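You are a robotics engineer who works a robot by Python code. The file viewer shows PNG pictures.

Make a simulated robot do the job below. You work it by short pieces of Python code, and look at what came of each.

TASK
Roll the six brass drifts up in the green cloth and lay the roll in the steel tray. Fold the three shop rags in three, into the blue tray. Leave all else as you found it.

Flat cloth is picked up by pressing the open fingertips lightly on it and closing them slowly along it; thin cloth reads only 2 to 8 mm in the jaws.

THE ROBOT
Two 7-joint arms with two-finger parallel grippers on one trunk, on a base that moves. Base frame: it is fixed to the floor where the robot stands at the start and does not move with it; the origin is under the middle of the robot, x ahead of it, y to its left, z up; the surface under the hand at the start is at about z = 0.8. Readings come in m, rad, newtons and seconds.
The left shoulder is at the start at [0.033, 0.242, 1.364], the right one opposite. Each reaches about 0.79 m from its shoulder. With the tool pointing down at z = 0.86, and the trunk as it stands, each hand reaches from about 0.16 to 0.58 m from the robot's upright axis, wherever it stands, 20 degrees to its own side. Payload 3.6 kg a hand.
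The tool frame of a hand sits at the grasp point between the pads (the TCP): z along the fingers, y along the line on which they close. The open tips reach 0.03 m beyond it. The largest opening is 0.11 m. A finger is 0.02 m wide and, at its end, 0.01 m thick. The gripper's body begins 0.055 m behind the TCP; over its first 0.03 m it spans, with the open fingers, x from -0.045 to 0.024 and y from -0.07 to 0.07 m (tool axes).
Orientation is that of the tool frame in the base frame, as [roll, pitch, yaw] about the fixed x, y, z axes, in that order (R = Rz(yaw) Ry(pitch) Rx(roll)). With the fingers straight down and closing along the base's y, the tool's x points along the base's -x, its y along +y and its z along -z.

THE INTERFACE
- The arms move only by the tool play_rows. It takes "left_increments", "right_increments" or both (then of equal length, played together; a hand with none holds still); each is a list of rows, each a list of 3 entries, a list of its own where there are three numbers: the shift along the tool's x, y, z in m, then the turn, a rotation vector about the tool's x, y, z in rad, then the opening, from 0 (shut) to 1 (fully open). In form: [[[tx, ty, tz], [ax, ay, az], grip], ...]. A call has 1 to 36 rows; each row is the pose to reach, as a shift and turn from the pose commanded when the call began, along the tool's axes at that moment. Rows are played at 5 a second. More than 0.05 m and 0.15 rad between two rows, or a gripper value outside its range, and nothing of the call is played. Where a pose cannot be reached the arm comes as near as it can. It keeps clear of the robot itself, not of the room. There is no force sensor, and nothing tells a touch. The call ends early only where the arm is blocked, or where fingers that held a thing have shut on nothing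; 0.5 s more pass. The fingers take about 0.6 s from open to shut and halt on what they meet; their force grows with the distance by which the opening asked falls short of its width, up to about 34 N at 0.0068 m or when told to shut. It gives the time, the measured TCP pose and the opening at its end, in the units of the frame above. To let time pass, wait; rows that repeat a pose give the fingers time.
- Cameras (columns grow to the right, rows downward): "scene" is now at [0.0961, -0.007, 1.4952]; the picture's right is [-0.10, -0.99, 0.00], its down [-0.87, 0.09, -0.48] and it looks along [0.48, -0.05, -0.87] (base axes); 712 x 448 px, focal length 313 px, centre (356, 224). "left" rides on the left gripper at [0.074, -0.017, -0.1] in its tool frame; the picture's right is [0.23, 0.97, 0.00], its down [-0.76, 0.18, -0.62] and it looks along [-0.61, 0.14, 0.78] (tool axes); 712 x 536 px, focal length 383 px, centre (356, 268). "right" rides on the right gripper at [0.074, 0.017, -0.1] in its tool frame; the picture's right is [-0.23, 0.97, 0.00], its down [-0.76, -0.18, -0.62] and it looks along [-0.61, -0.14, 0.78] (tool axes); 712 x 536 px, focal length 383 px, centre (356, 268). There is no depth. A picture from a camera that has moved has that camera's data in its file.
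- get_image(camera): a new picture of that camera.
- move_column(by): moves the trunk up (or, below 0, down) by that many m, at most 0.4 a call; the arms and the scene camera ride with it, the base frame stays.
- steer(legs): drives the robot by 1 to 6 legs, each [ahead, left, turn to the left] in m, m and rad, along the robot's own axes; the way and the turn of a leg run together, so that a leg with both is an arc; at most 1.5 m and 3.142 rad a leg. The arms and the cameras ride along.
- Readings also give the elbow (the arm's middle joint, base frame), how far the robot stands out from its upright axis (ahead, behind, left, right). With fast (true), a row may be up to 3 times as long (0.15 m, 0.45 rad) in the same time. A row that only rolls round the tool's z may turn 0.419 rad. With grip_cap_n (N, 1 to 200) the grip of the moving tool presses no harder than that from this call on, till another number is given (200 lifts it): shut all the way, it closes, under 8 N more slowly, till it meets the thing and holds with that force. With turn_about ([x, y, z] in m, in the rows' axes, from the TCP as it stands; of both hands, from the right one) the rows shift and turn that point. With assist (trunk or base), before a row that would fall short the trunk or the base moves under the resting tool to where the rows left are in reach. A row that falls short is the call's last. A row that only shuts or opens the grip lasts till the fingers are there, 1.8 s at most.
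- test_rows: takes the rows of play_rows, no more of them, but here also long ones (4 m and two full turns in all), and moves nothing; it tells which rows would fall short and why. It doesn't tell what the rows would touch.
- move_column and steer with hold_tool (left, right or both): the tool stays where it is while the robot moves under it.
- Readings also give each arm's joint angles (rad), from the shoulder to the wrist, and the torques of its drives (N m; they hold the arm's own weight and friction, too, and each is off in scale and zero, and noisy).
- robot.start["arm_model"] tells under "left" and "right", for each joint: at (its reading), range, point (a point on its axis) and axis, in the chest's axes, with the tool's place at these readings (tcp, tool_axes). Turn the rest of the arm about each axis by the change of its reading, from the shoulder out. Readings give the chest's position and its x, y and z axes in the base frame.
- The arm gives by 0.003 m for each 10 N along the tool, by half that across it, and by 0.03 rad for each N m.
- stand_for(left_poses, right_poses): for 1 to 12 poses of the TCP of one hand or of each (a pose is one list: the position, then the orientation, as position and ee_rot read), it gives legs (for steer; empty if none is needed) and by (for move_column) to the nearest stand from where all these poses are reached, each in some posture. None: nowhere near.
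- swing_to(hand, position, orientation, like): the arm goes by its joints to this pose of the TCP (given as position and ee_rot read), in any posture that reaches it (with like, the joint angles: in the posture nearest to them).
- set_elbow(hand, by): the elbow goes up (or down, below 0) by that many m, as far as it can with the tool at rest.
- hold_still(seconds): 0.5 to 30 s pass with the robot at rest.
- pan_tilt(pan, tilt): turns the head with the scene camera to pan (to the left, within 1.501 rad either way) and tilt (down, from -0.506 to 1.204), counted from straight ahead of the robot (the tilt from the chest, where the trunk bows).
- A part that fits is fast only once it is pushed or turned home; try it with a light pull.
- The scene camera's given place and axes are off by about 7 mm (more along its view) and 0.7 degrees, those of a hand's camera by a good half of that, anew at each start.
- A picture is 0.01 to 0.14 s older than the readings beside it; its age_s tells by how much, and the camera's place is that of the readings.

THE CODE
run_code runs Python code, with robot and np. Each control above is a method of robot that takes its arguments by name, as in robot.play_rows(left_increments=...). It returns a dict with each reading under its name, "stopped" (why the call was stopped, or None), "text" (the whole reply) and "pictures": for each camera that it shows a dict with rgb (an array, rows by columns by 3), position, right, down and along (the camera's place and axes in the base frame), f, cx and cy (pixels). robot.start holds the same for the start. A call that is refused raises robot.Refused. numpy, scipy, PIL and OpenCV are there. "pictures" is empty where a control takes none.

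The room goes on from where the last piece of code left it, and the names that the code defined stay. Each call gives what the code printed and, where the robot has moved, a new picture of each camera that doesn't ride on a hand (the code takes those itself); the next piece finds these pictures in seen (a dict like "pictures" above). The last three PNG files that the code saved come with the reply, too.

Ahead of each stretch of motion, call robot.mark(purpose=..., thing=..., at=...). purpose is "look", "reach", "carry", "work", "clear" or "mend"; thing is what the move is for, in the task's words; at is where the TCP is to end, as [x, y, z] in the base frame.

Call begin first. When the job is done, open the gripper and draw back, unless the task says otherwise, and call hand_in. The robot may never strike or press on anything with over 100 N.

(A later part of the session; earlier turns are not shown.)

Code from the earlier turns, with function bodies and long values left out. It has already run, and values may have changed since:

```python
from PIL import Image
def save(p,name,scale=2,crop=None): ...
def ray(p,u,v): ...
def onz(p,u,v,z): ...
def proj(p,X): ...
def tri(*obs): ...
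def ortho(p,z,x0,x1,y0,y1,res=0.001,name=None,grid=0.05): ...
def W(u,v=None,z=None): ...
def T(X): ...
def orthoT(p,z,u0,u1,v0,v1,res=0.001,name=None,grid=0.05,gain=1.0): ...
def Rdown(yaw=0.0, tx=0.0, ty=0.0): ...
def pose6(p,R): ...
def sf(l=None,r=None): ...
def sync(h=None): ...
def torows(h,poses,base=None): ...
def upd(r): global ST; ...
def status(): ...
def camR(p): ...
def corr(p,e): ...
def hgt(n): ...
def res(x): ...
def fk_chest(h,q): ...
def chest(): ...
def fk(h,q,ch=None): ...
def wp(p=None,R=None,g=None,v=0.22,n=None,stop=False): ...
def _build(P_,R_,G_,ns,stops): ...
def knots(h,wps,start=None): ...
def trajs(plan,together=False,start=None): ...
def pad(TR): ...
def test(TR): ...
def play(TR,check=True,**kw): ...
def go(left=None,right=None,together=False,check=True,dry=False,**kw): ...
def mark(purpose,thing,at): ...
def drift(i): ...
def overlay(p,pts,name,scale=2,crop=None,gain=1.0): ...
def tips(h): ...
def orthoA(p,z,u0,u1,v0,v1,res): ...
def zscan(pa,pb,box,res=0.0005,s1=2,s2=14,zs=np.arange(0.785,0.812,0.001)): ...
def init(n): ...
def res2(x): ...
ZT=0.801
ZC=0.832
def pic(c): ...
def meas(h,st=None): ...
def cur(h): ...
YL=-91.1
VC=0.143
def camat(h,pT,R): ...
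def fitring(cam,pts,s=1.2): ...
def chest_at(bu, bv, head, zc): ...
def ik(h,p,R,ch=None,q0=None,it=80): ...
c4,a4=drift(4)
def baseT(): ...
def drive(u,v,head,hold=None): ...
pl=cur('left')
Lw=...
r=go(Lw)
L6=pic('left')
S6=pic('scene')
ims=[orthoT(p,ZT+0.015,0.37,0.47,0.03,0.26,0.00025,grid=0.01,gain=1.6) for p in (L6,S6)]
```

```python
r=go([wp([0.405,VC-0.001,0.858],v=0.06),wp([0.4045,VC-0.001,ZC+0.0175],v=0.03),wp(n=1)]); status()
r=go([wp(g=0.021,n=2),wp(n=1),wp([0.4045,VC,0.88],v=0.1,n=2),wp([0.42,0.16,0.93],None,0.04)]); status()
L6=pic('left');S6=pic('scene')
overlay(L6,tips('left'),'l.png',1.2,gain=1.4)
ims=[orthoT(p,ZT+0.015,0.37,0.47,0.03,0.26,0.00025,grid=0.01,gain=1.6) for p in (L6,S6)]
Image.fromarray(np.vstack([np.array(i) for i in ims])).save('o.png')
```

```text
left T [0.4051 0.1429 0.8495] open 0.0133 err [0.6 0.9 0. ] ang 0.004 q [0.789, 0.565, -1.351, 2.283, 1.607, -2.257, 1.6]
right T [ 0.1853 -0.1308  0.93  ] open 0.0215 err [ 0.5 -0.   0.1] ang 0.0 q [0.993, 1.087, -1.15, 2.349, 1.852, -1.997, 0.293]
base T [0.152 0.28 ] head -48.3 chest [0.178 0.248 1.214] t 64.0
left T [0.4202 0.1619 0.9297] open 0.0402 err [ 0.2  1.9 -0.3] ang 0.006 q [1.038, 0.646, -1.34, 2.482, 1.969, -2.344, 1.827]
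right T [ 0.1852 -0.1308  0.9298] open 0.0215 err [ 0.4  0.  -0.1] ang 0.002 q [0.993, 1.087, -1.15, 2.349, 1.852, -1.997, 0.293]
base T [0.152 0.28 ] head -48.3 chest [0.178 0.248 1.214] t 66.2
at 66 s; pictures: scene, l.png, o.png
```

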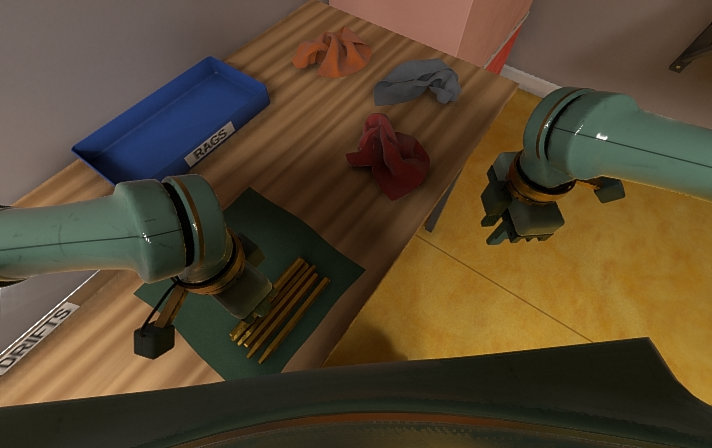

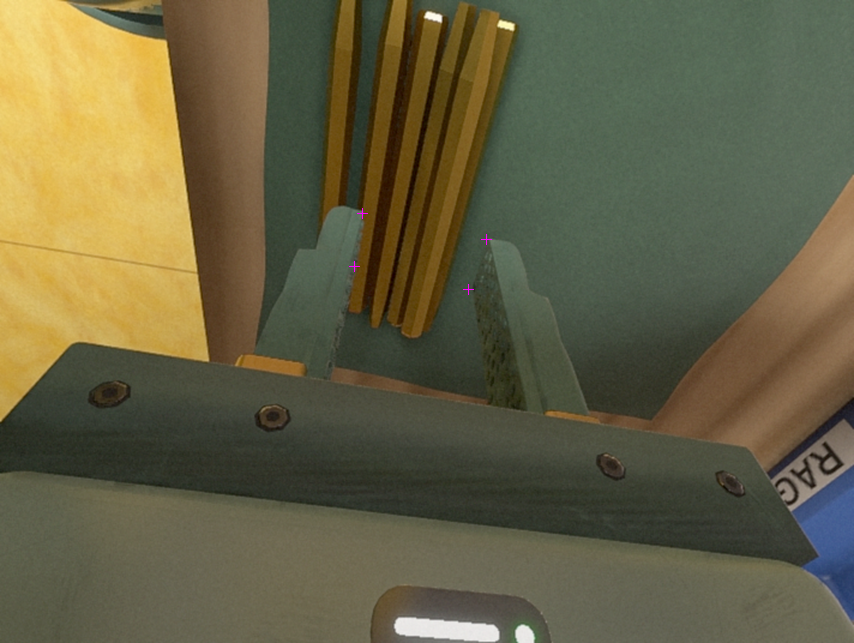

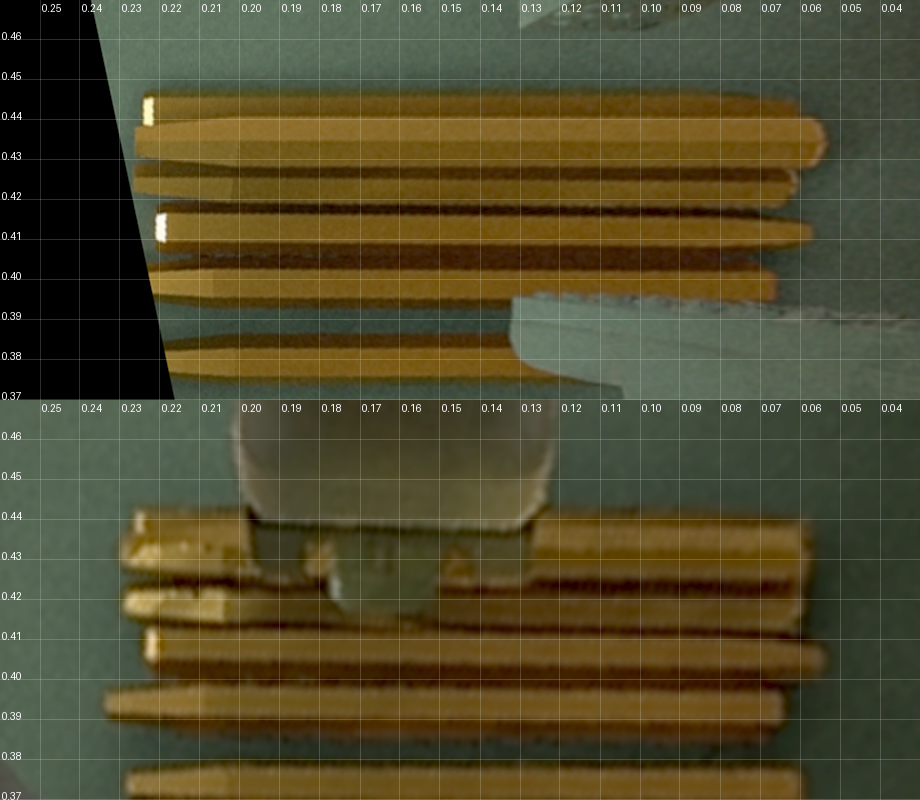

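```python
mark('reach','green cloth',[0.343,0.258,ZC])
r=drive(0.03,0.144,0); print(r.get('cut short')); status()
S7=pic('scene')
orthoT(S7,ZT+0.003,0.28,0.68,-0.08,0.36,0.0004,'o.png',grid=0.02,gain=1.5)
for h,v in (('left',0.255),('right',0.035)):
    for (u,z,ts) in ((0.343,0.832,(-45,-30,-15)),(0.47,0.85,(30,45,60)),(0.62,0.832,(0,10,20)),(0.33,0.85,(-45,-60,-75))):
        row=[]
        for t in ts:
            q,e,pts=ik(h,W(u,v,z),Rdown(0,t)); row.append((t,round(e*1000),q.round(1).tolist()))
        print(h,u,row)
```

```text
None
left T [0.2974 0.272  0.93  ] open 0.0402 err [0. 0. 0.] ang 0.0 q [1.038, 0.644, -1.339, 2.478, 1.969, -2.344, 1.826]
right T [ 0.3663 -0.0939  0.9299] open 0.0215 err [0. 0. 0.] ang 0.0 q [0.993, 1.087, -1.15, 2.349, 1.852, -1.997, 0.295]
base T [0.028 0.149] head 0.2 chest [0.073 0.149 1.214] t 69.1
left 0.343 [(-45, 0, [0.5, 0.6, -1.5, 2.3, 0.3, -2.0, 2.2]), (-30, 0, [0.6, 0.6, -1.4, 2.3, 0.7, -2.1, 2.1]), (-15, 0, [0.7, 0.6, -1.3, 2.2, 1.2, -2.2, 2.2])]
left 0.47 [(30, 0, [1.1, 0.3, -1.3, 1.2, 2.3, -2.3, 1.7]), (45, 0, [1.2, 0.1, -1.4, 0.8, 2.6, -2.5, 1.6]), (60, 388, [1.2, -0.1, -0.3, 0.1, 2.8, -2.8, 2.9])]
left 0.62 [(0, 0, [1.1, 0.1, -0.9, 0.8, 1.4, -1.8, 1.1]), (10, 5, [1.3, -0.2, -1.0, 0.2, 1.5, -1.8, 0.9]), (20, 38, [1.4, -0.2, -0.7, 0.1, 1.3, -1.9, 0.8])]
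left 0.33 [(-45, 0, [0.5, 0.6, -1.6, 2.4, 0.4, -2.2, 2.2]), (-60, 0, [0.5, 0.6, -1.7, 2.3, -0.0, -2.1, 2.3]), (-75, 0, [0.5, 0.6, -1.8, 2.1, -0.4, -2.1, 2.4])]
right 0.343 [(-45, 0, [0.2, 0.6, -1.2, 2.3, 0.1, -1.9, 1.8]), (-30, 0, [0.4, 0.6, -1.2, 2.3, 0.7, -2.1, 2.0]), (-15, 0, [0.7, 0.6, -1.3, 2.3, 1.2, -2.1, 2.2])]
right 0.47 [(30, 0, [1.3, 0.3, -1.5, 1.2, 2.3, -2.1, 1.6]), (45, 0, [1.3, 0.2, -1.7, 0.8, 2.7, -2.3, 1.5]), (60, 399, [1.1, -0.1, -0.3, 0.3, 2.8, -2.8, 3.0])]
right 0.62 [(0, 0, [1.2, 0.1, -1.2, 0.8, 1.5, -1.7, 1.2]), (10, 2, [1.3, -0.1, -1.2, 0.2, 1.7, -1.7, 0.8]), (20, 33, [1.3, -0.1, -0.9, 0.3, 1.6, -2.0, 1.0])]
right 0.33 [(-45, 0, [0.2, 0.6, -1.2, 2.4, 0.2, -2.0, 1.9]), (-60, 0, [0.0, 0.6, -1.2, 2.3, -0.4, -1.7, 1.8]), (-75, 0, [-0.1, 0.5, -1.1, 2.1, -0.9, -1.4, 1.9])]
at 69 s; pictures: scene, o.png
```

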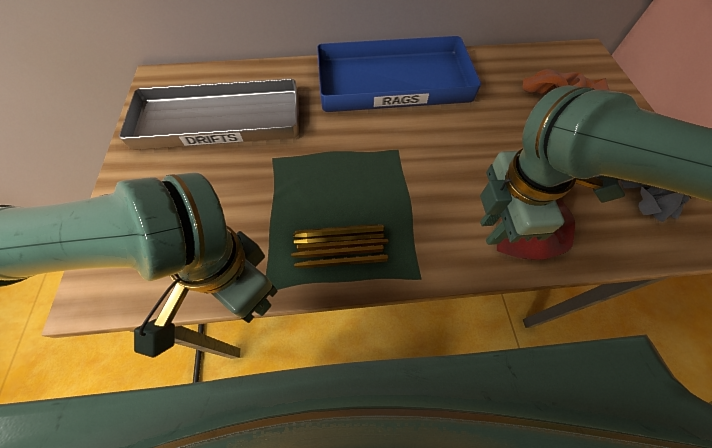

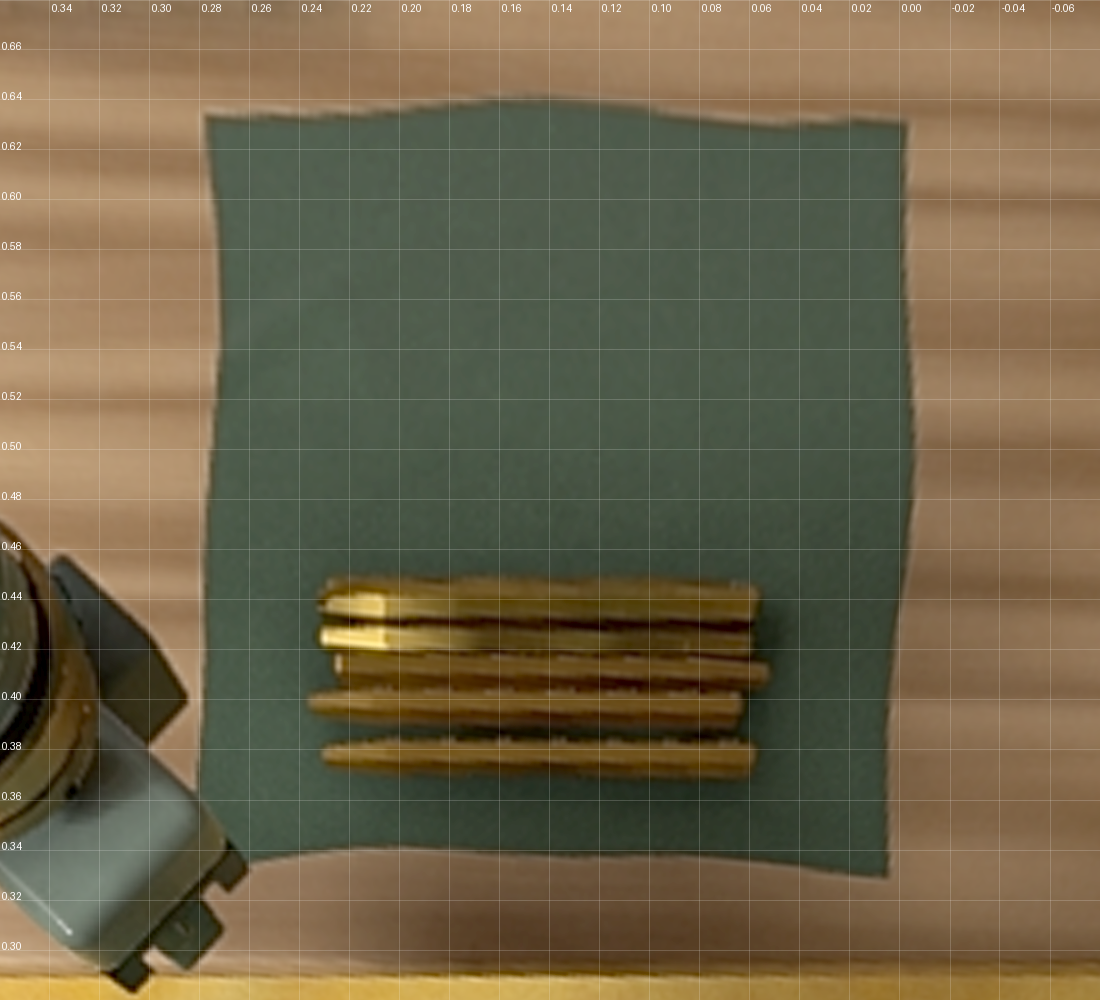

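```python
ZS=0.802  # tip height at which the tips meet the bare table
def tcp_at(u,v,hh,R):
    # TCP (table frame) for tip centre at (u,v), lowest tip edge hh above the table
    low=0.01*abs(R[2,0])
    return T(W(u,v,ZS+hh+low)-R@[0,0,0.03])
def tw(u,v,hh,R,g=None,**k): return wp(tcp_at(u,v,hh,R),R,g,**k)
Rp=Rdown(0,-20)
Lw=[tw(0.338,0.256,0.035,Rp,0.038),tw(0.345,0.256,0.008,Rp,v=0.07) if False else wp(tcp_at(0.345,0.256,0.008,Rp),v=0.07),wp(tcp_at(0.345,0.256,0.0005,Rp),v=0.02)]
Rw=[wp(tcp_at(0.336,0.034,0.035,Rp),Rp,0.038),wp(tcp_at(0.343,0.034,0.008,Rp),v=0.07),wp(tcp_at(0.343,0.034,0.0005,Rp),v=0.02)]
def tw(u,vv,hh,R,g=None,**k): return wp(tcp_at(u,vv,hh,R),R,g,**k)
go(Lw,Rw,together=True,dry=True)
r=go(Lw,Rw,together=True,grip_cap_n=200); status()
def hands(scale=1.2,gain=1.4,crop=None):
    global Lp,Rq,Sp
    Lp=pic('left');Rq=pic('right');Sp=pic('scene')
    a=overlay(Lp,[],None,scale,gain=gain,crop=crop).rotate(180);b=overlay(Rq,[],None,scale,gain=gain,crop=crop).rotate(180)
    Image.fromarray(np.hstack([np.array(a),np.array(b)])).save('h.png')
hands()
```

```text
(True, 'every row is in reach', 15)
left T [0.335  0.2562 0.834 ] open 0.0402 err [ 0.3  0.2 -0.1] ang 0.001 q [0.737, 0.609, -1.454, 2.311, 1.066, -2.129, 2.251]
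right T [0.3331 0.034  0.8345] open 0.0378 err [0.3 0.  0.4] ang 0.004 q [0.714, 0.651, -1.44, 2.328, 1.044, -2.108, 2.231]
base T [0.028 0.149] head 0.2 chest [0.073 0.15  1.214] t 72.5
at 72 s; pictures: scene, h.png
```

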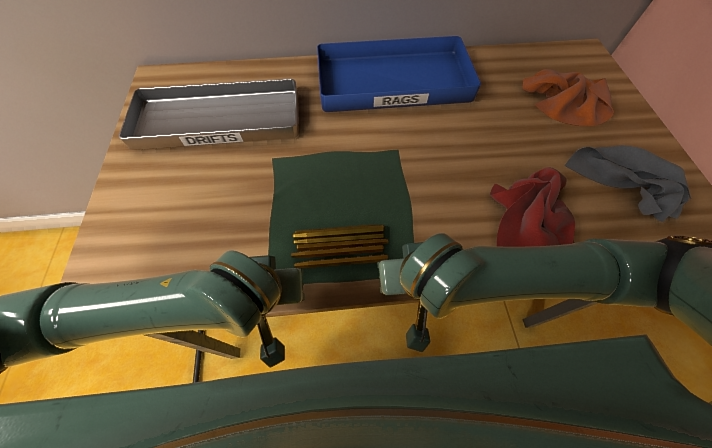

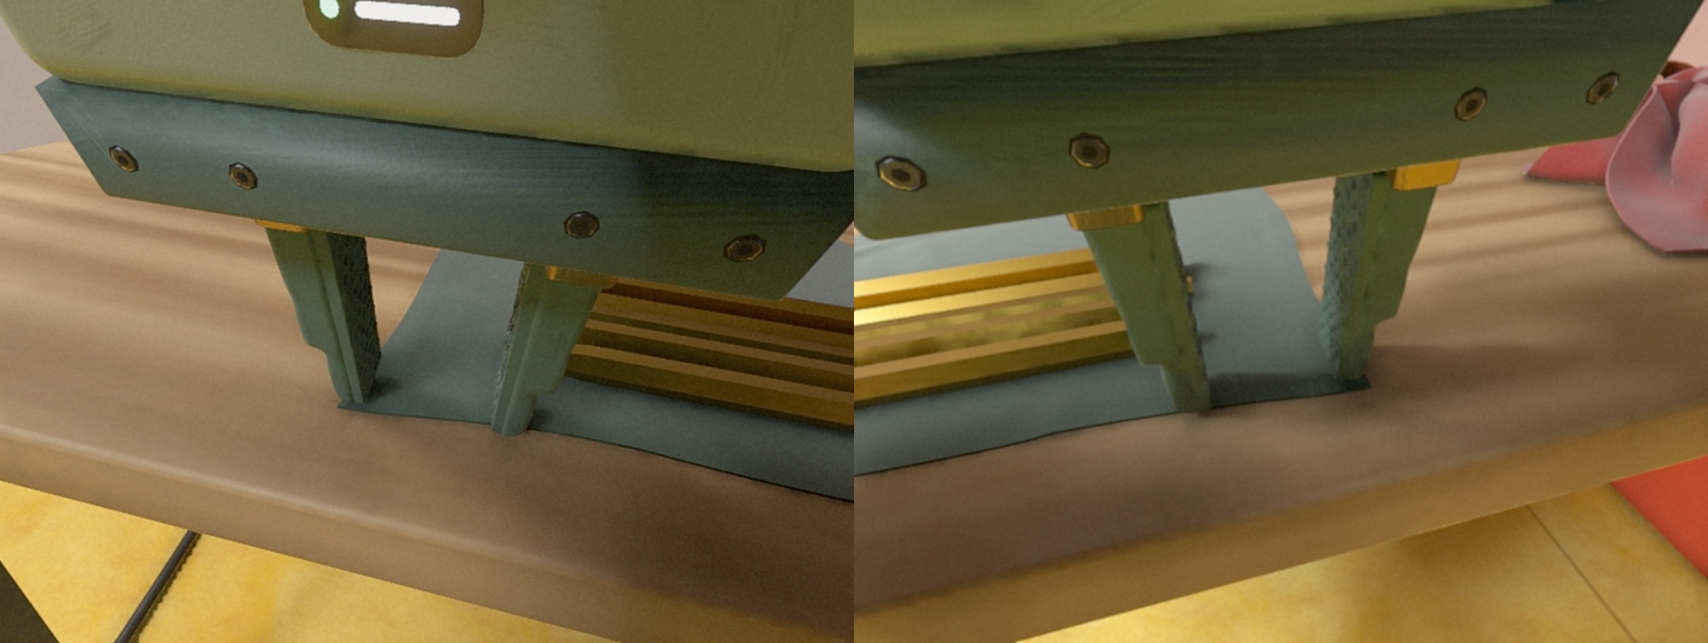

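```python
Lw=[tw(0.351,0.256,0.001,Rp,n=1),tw(0.351,0.256,-0.0025,Rp,n=2),wp(n=1)]
Rw=[tw(0.349,0.034,0.001,Rp,n=1),tw(0.349,0.034,-0.0025,Rp,n=2),wp(n=1)]
r=go(Lw,Rw,together=True); status(); hands(2,crop=(150,60,560,400))
```

```text
left T [0.3404 0.2562 0.8324] open 0.0374 err [-0.3  0.2  1.3] ang 0.002 q [0.742, 0.609, -1.447, 2.292, 1.063, -2.108, 2.229]
right T [0.3393 0.0342 0.8336] open 0.0378 err [0.6 0.2 2.5] ang 0.004 q [0.721, 0.651, -1.431, 2.309, 1.04, -2.087, 2.208]
base T [0.028 0.149] head 0.2 chest [0.073 0.15  1.215] t 73.5
at 74 s; pictures: scene, h.png
```

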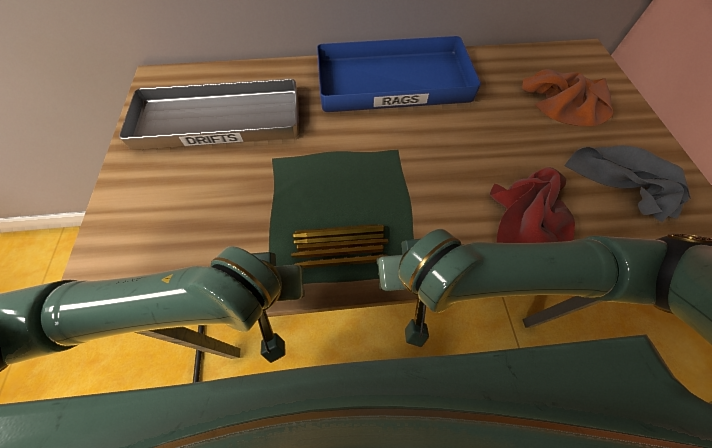

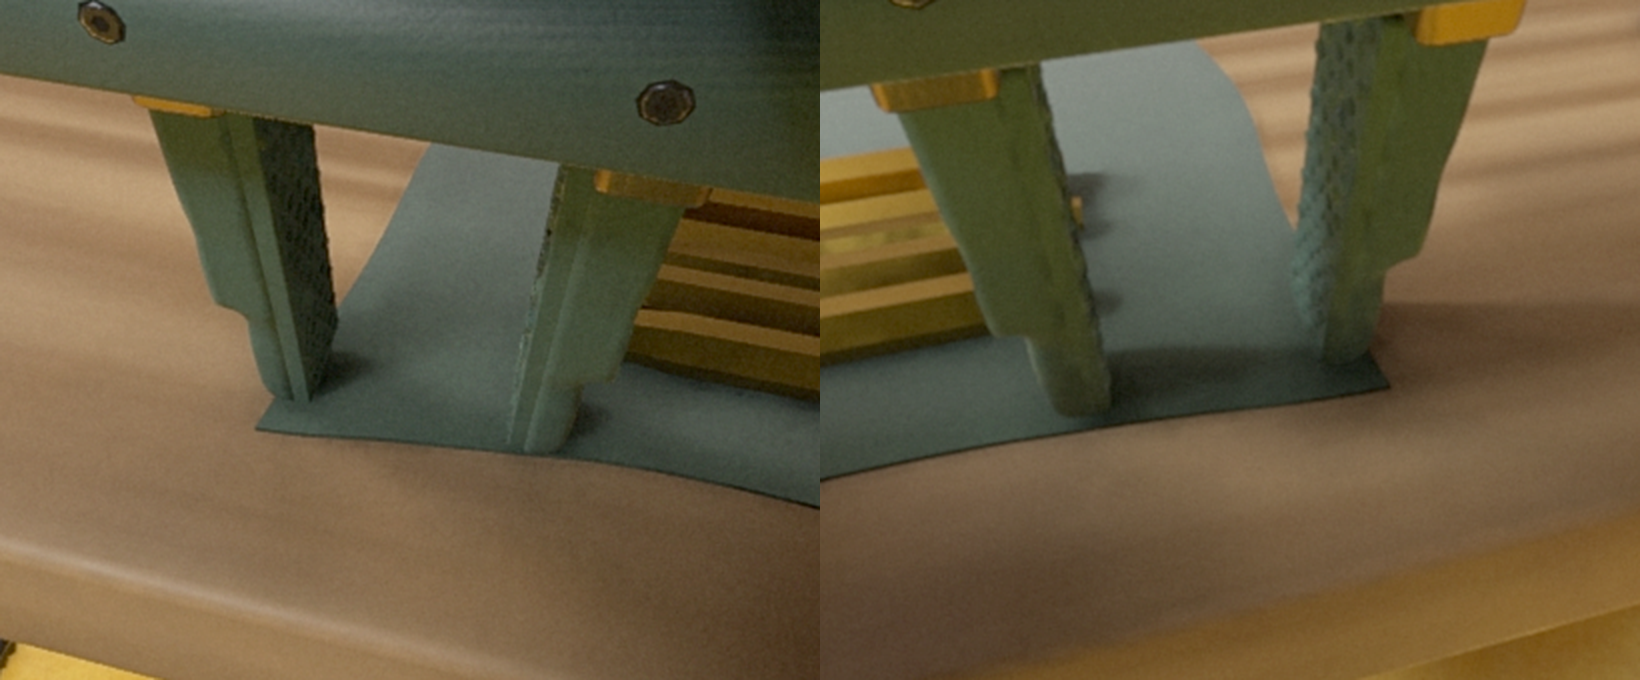

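```python
mark('work','green cloth',tcp_at(0.351,0.242,0,Rp))
Lw=[tw(0.351,0.242,-0.0032,Rp,0.004,n=8),wp(g=0,n=1),wp(n=1)]
Rw=[tw(0.349,0.048,-0.002,Rp,0.004,n=8),wp(g=0,n=1),wp(n=1)]
r=go(Lw,Rw,together=True); status(); hands(2,crop=(150,60,560,400))
```

```text
left T [0.341  0.2417 0.8325] open 0.0023 err [ 0.3 -0.3  2.1] ang 0.006 q [0.74, 0.56, -1.443, 2.267, 1.08, -2.14, 2.248]
right T [0.339  0.0471 0.8334] open 0.007 err [ 0.2 -0.9  1.8] ang 0.004 q [0.716, 0.604, -1.429, 2.292, 1.051, -2.122, 2.234]
base T [0.028 0.149] head 0.2 chest [0.073 0.15  1.214] t 76.6
at 77 s; pictures: scene, h.png
```

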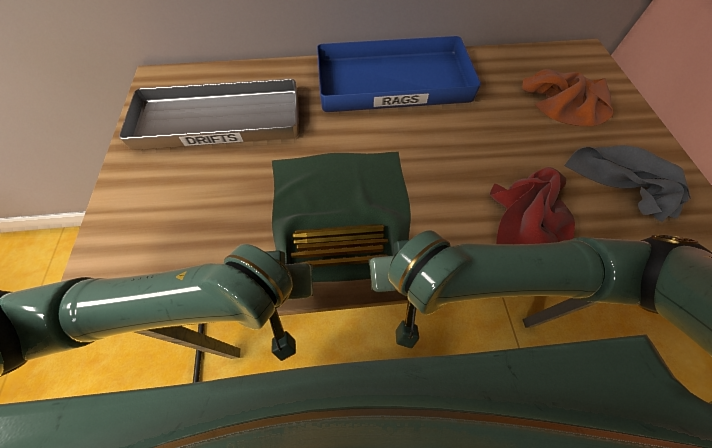

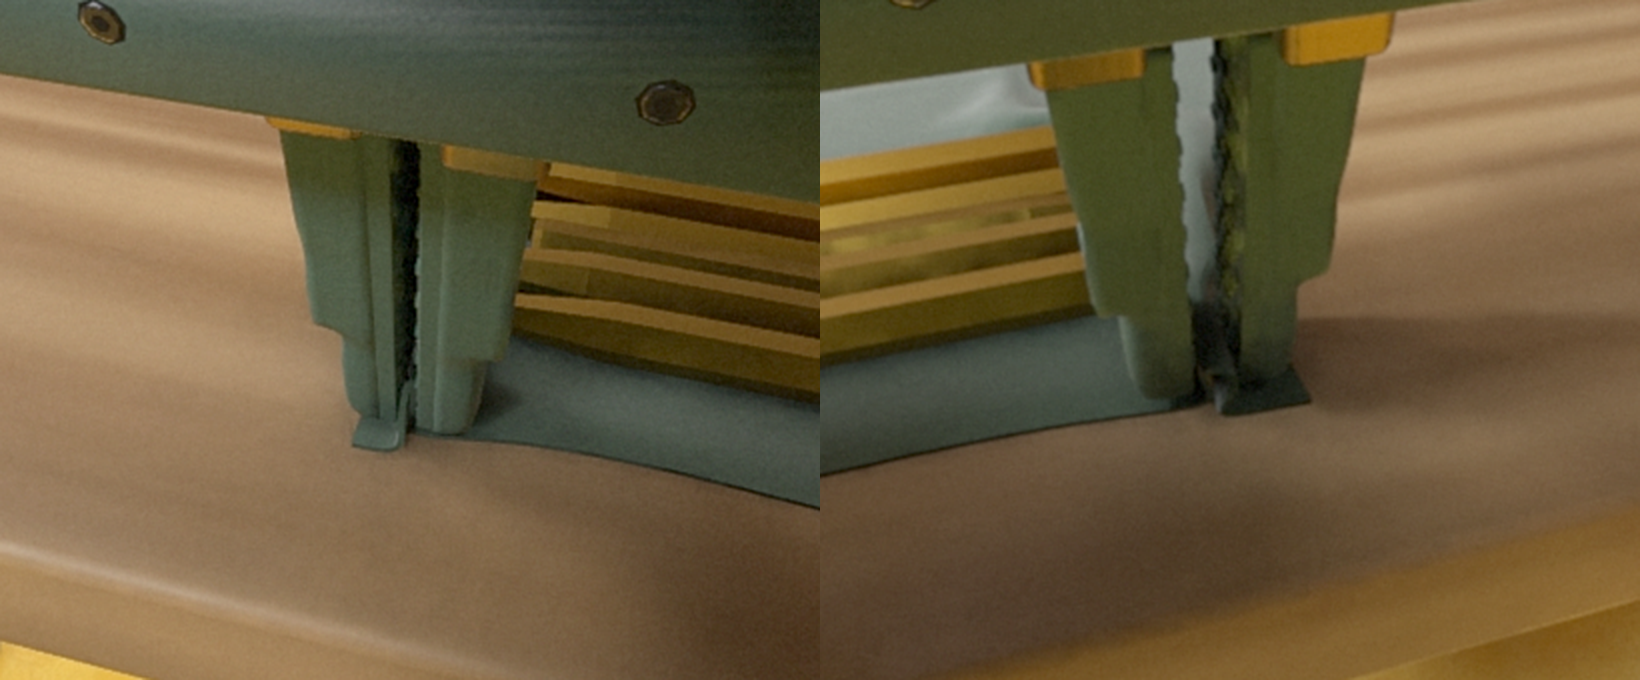

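```python
def both(path,vl,vr,**kw):
    # path: list of (u,h,tilt,dv,opts)
    Lw=[];Rw=[]
    for u,hh,t,dv,o in path:
        Lw.append(tw(u+0.001,vl+dv,hh,Rdown(0,t),**o));Rw.append(tw(u-0.001,vr-dv,hh,Rdown(0,t),**o))
    return go(Lw,Rw,together=True,**kw)
mark('work','green cloth',tcp_at(0.40,0.242,0.052,Rdown(0,10)))
r=both([(0.356,0.018,-14,0,dict(v=0.05)),(0.374,0.039,-3,0,dict(v=0.05)),(0.400,0.052,10,0,dict(v=0.05))],0.242,0.048); status(); hands(1.2)
overlay(Sp,[],'s.png',4,crop=(220,130,460,320),gain=1.4)
```

```text
left T [0.4061 0.2414 0.8845] open 0.0023 err [-0.1 -0.6 -0.7] ang 0.004 q [1.052, 0.475, -1.257, 1.881, 1.986, -2.217, 2.084]
right T [0.4043 0.0483 0.8851] open 0.007 err [ 0.1  0.3 -0.2] ang 0.002 q [1.037, 0.52, -1.246, 1.909, 1.97, -2.199, 2.063]
base T [0.028 0.149] head 0.2 chest [0.073 0.15  1.214] t 79.4
at 79 s; pictures: scene, h.png, s.png
```

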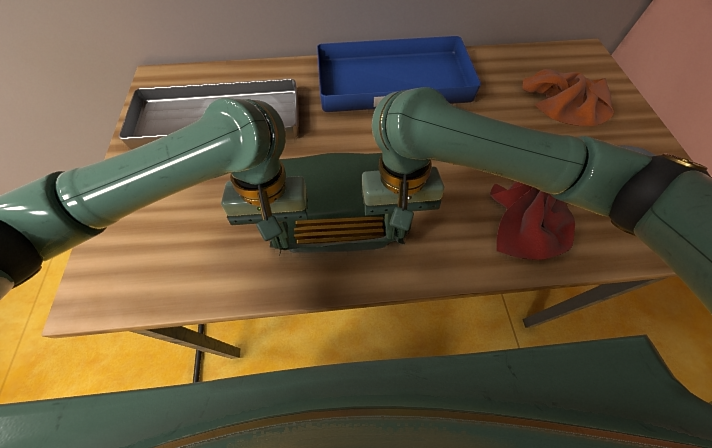

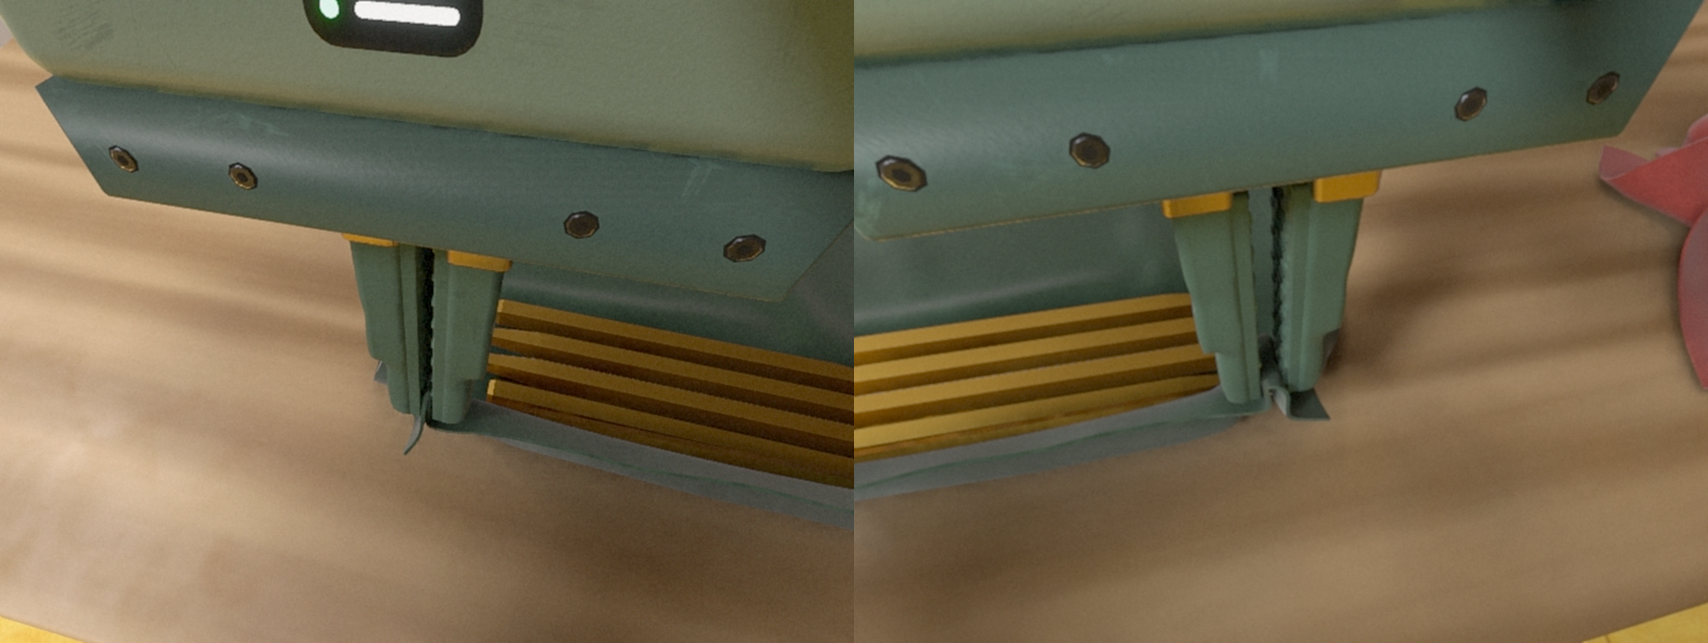

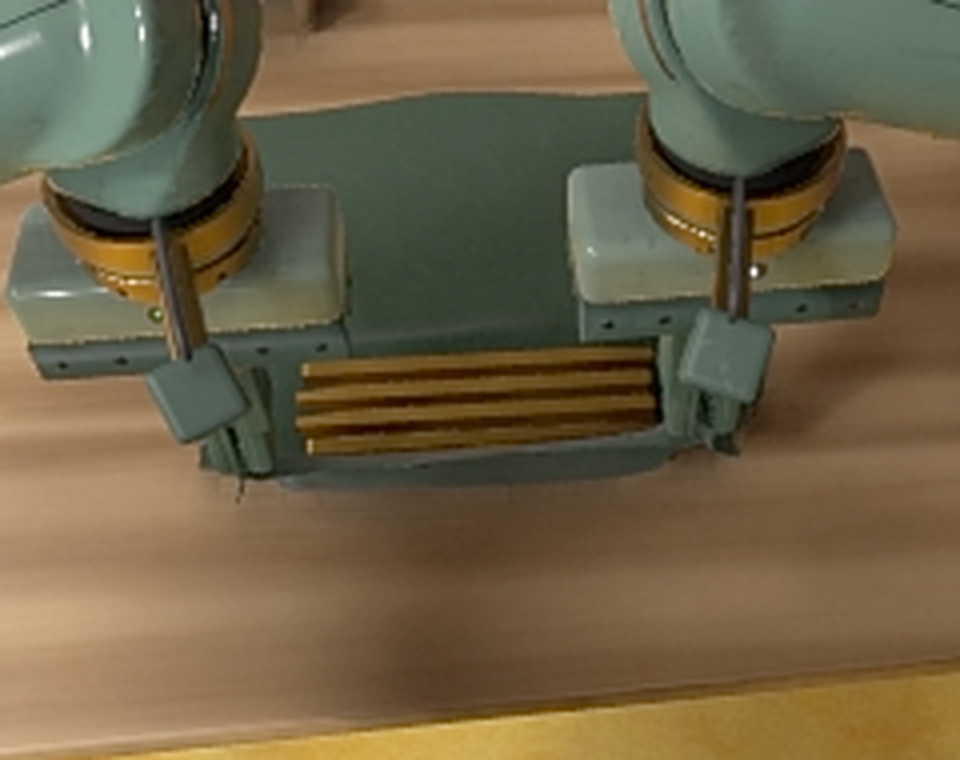

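```python
ims=[orthoT(p,ZT+0.012,0.36,0.54,0.0,0.29,0.0003,grid=0.02,gain=1.6) for p in (Lp,Rq,Sp)]
a=np.hstack([np.array(i) for i in ims[:2]]);b=np.hstack([np.array(ims[2]),np.array(orthoT(Sp,ZT+0.003,0.50,0.68,0.0,0.29,0.0003,grid=0.02,gain=1.6))[:ims[2].height]])
Image.fromarray(np.vstack([a,b])).save('o.png')
def Lh(u,v,s=1.2,crop=(0,0,712,536)): return (Lp,crop[2]-u/s,crop[3]-v/s)
def Rh(u,v,s=1.2,crop=(0,0,712,536)): return (Rq,crop[2]-(u-int((crop[2]-crop[0])*s))/s,crop[3]-v/s)
def Sh(u,v,s=4,crop=(220,130,460,320)): return (Sp,crop[0]+u/s,crop[1]+v/s)
def triT(*o):
    X,e=tri(*o); X=T(X); X[2]-=ZT; return X.round(4),[float(np.abs(a).max()) for a in e]
print(triT(Lh(502,304),Sh(305,369)),triT(Lh(492,386),Sh(310,445)))
```

```text
(array([0.4582, 0.2241, 0.0211]), [0.9, 0.2]) (array([0.4213, 0.2227, 0.0147]), [1.1, 0.3])
at 79 s; pictures: o.png
```

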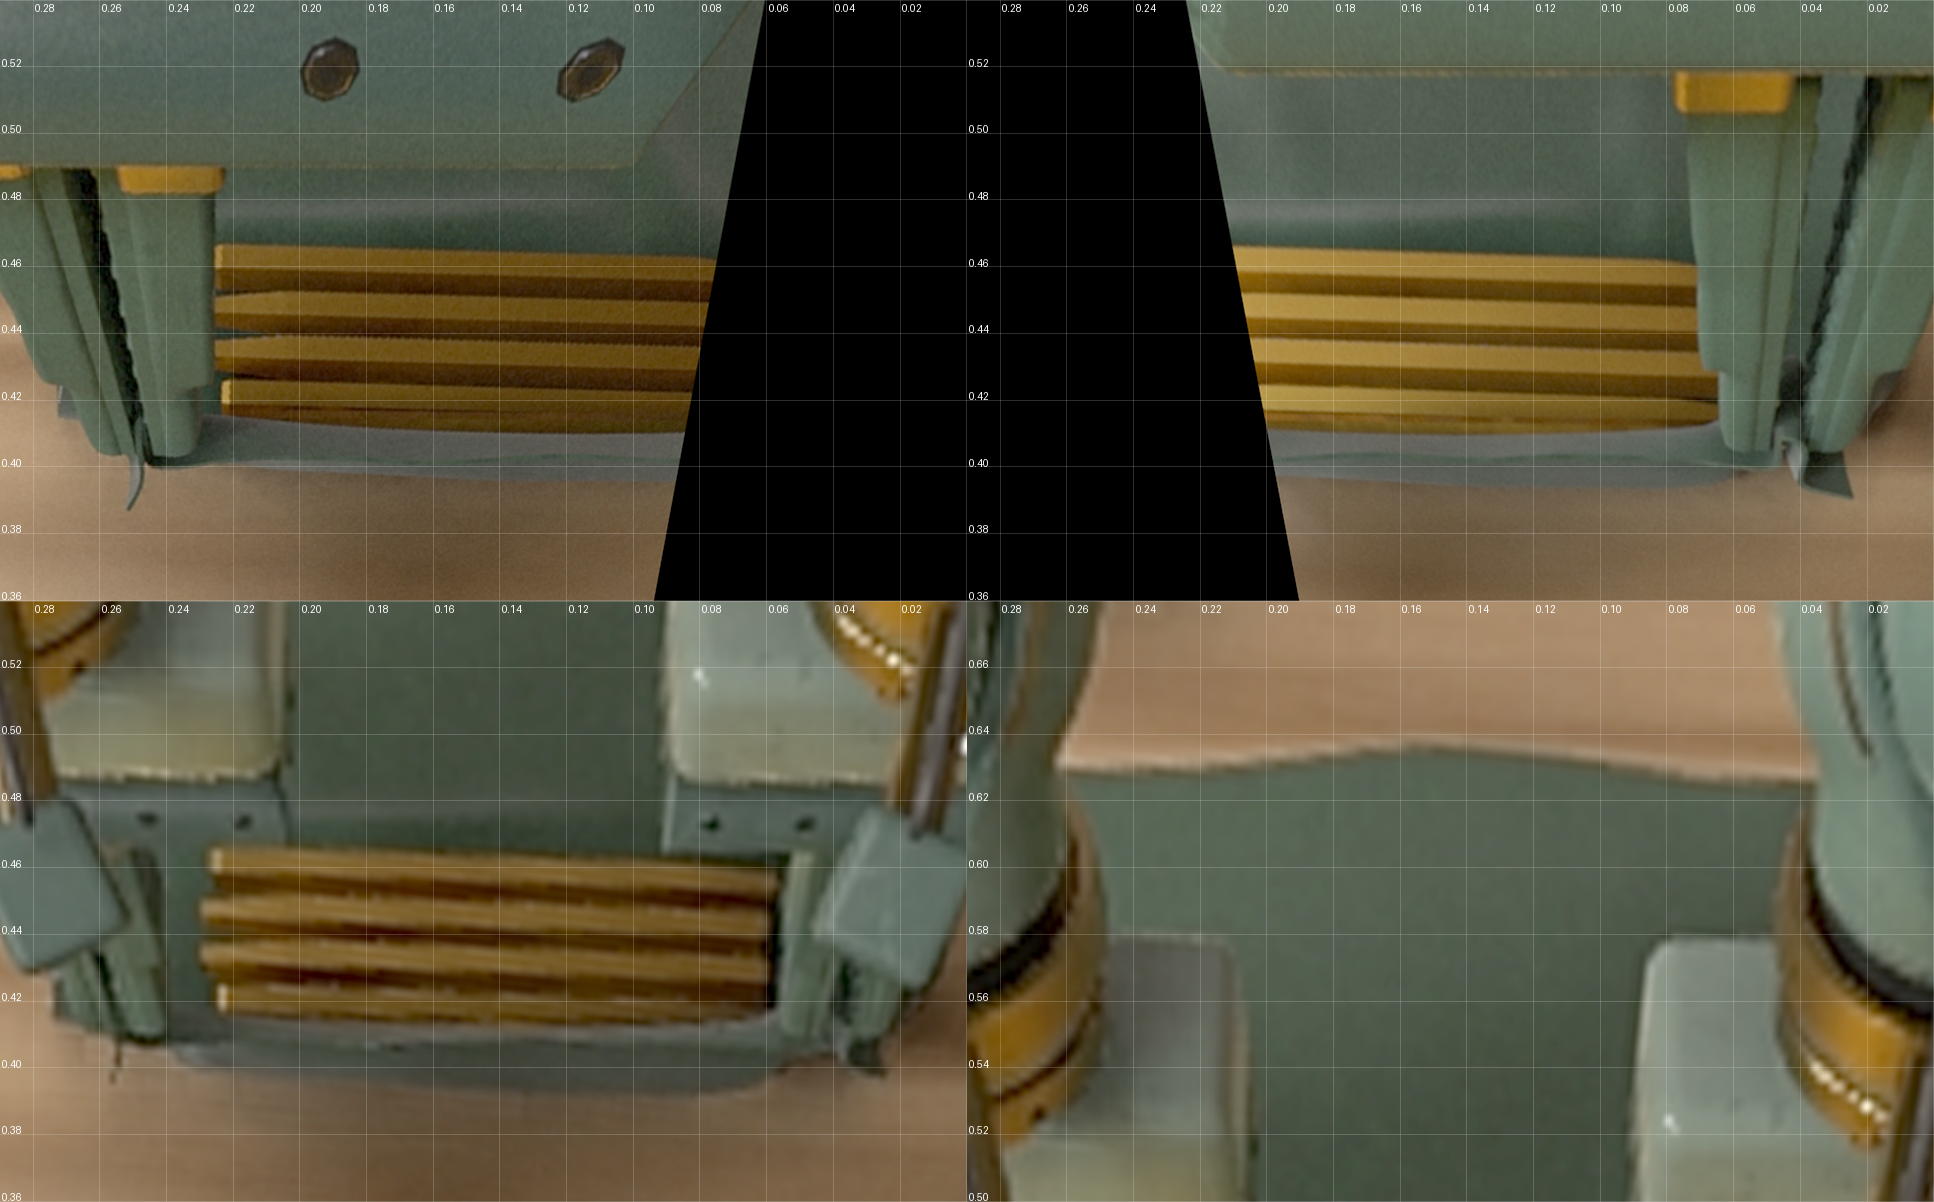

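```python
r=both([(0.405,0.082,12,0.001,dict(v=0.03))],0.242,0.048); status(); hands(1.2)
overlay(Sp,[],'s.png',4,crop=(220,130,460,320),gain=1.4)
```

```text
left T [0.4125 0.2429 0.9144] open 0.0023 err [ 0.2 -0.1 -1. ] ang 0.003 q [1.148, 0.483, -1.274, 1.876, 2.121, -2.234, 2.112]
right T [0.4109 0.0477 0.9146] open 0.007 err [ 0.7  0.7 -0.8] ang 0.004 q [1.121, 0.522, -1.246, 1.901, 2.119, -2.246, 2.11]
base T [0.028 0.149] head 0.2 chest [0.074 0.15  1.215] t 81.0
at 82 s; pictures: scene, h.png, s.png
```

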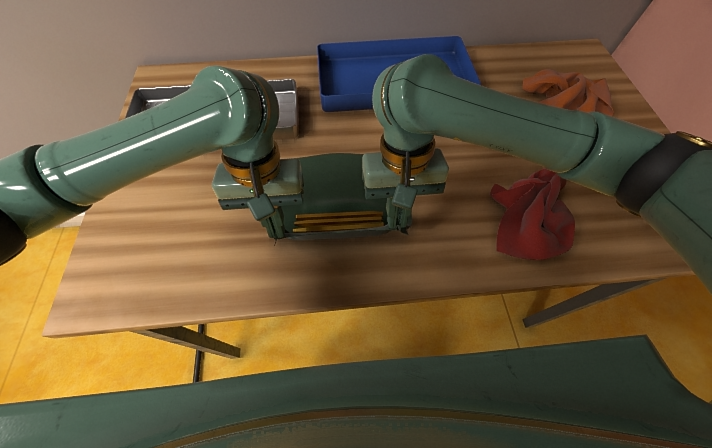

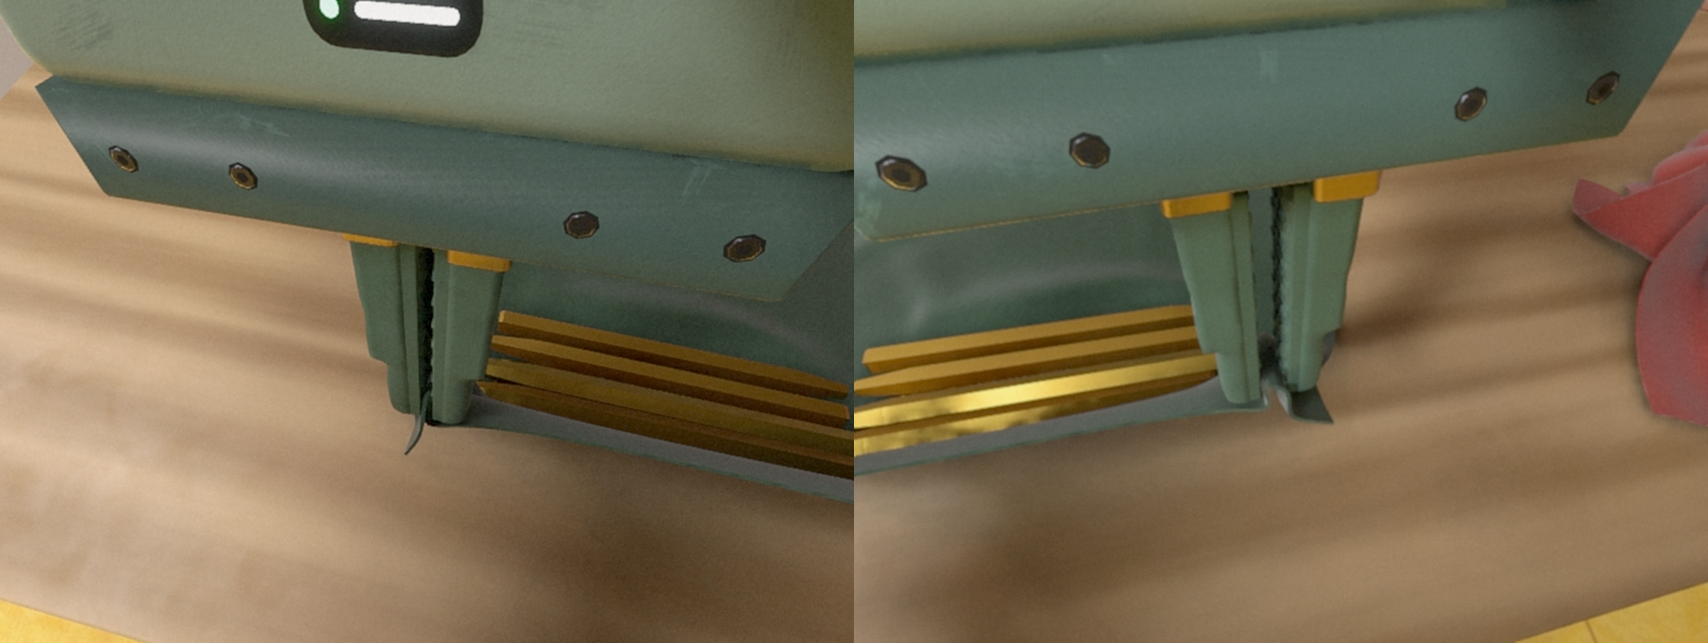

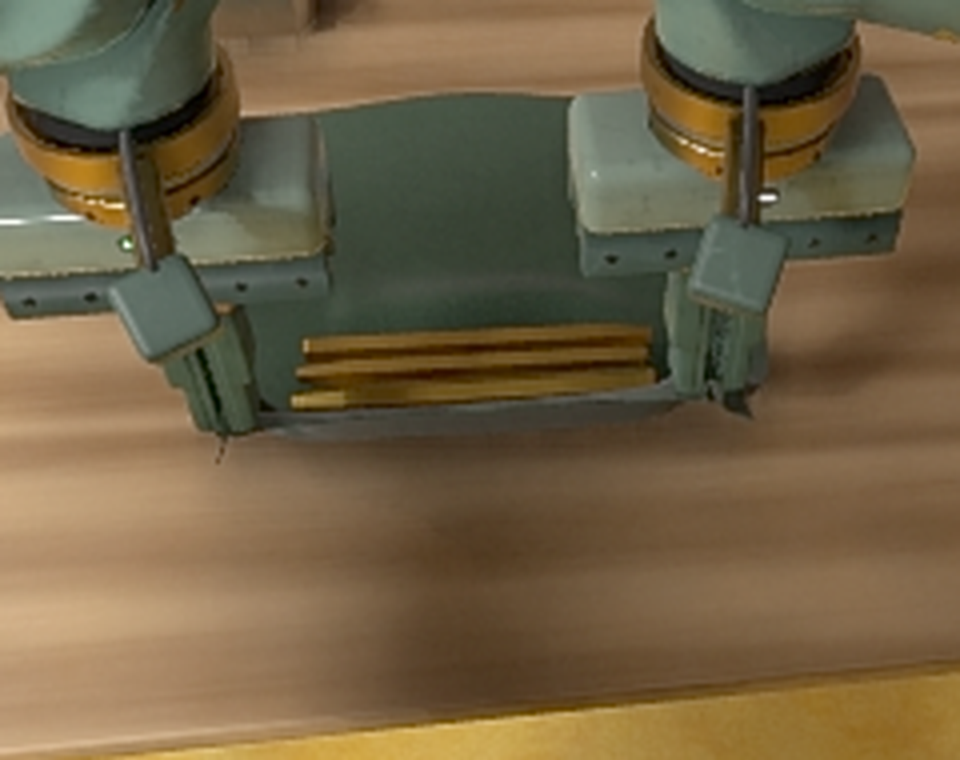

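```python
a=overlay(Lp,[],None,4,crop=(0,100,340,330),gain=1.8).rotate(180);b=overlay(Rq,[],None,4,crop=(372,100,712,330),gain=1.8).rotate(180)
a.save('l.png');b.save('r.png')
print(triT(Lh(503,316),Sh(307,345)),triT(Lh(494,341),Sh(298,374)),triT(Lh(487,368),Sh(293,401)))
print(triT(Lh(503,316),Rh(866,353)))
ims=[orthoT(p,ZT+0.012,0.38,0.54,0.02,0.27,0.0004,grid=0.02,gain=1.6) for p in (Lp,Rq,Sp)]
Image.fromarray(np.hstack([np.array(i) for i in ims])).save('o.png')
```

```text
(array([0.4738, 0.2235, 0.0171]), [0.7, 0.2]) (array([0.4547, 0.2263, 0.0247]), [1.6, 0.6]) (array([0.4385, 0.2276, 0.0288]), [1.8, 0.6])
(array([0.4763, 0.2233, 0.0146]), [0.8, 1.0])
at 82 s; pictures: l.png, r.png, o.png
```

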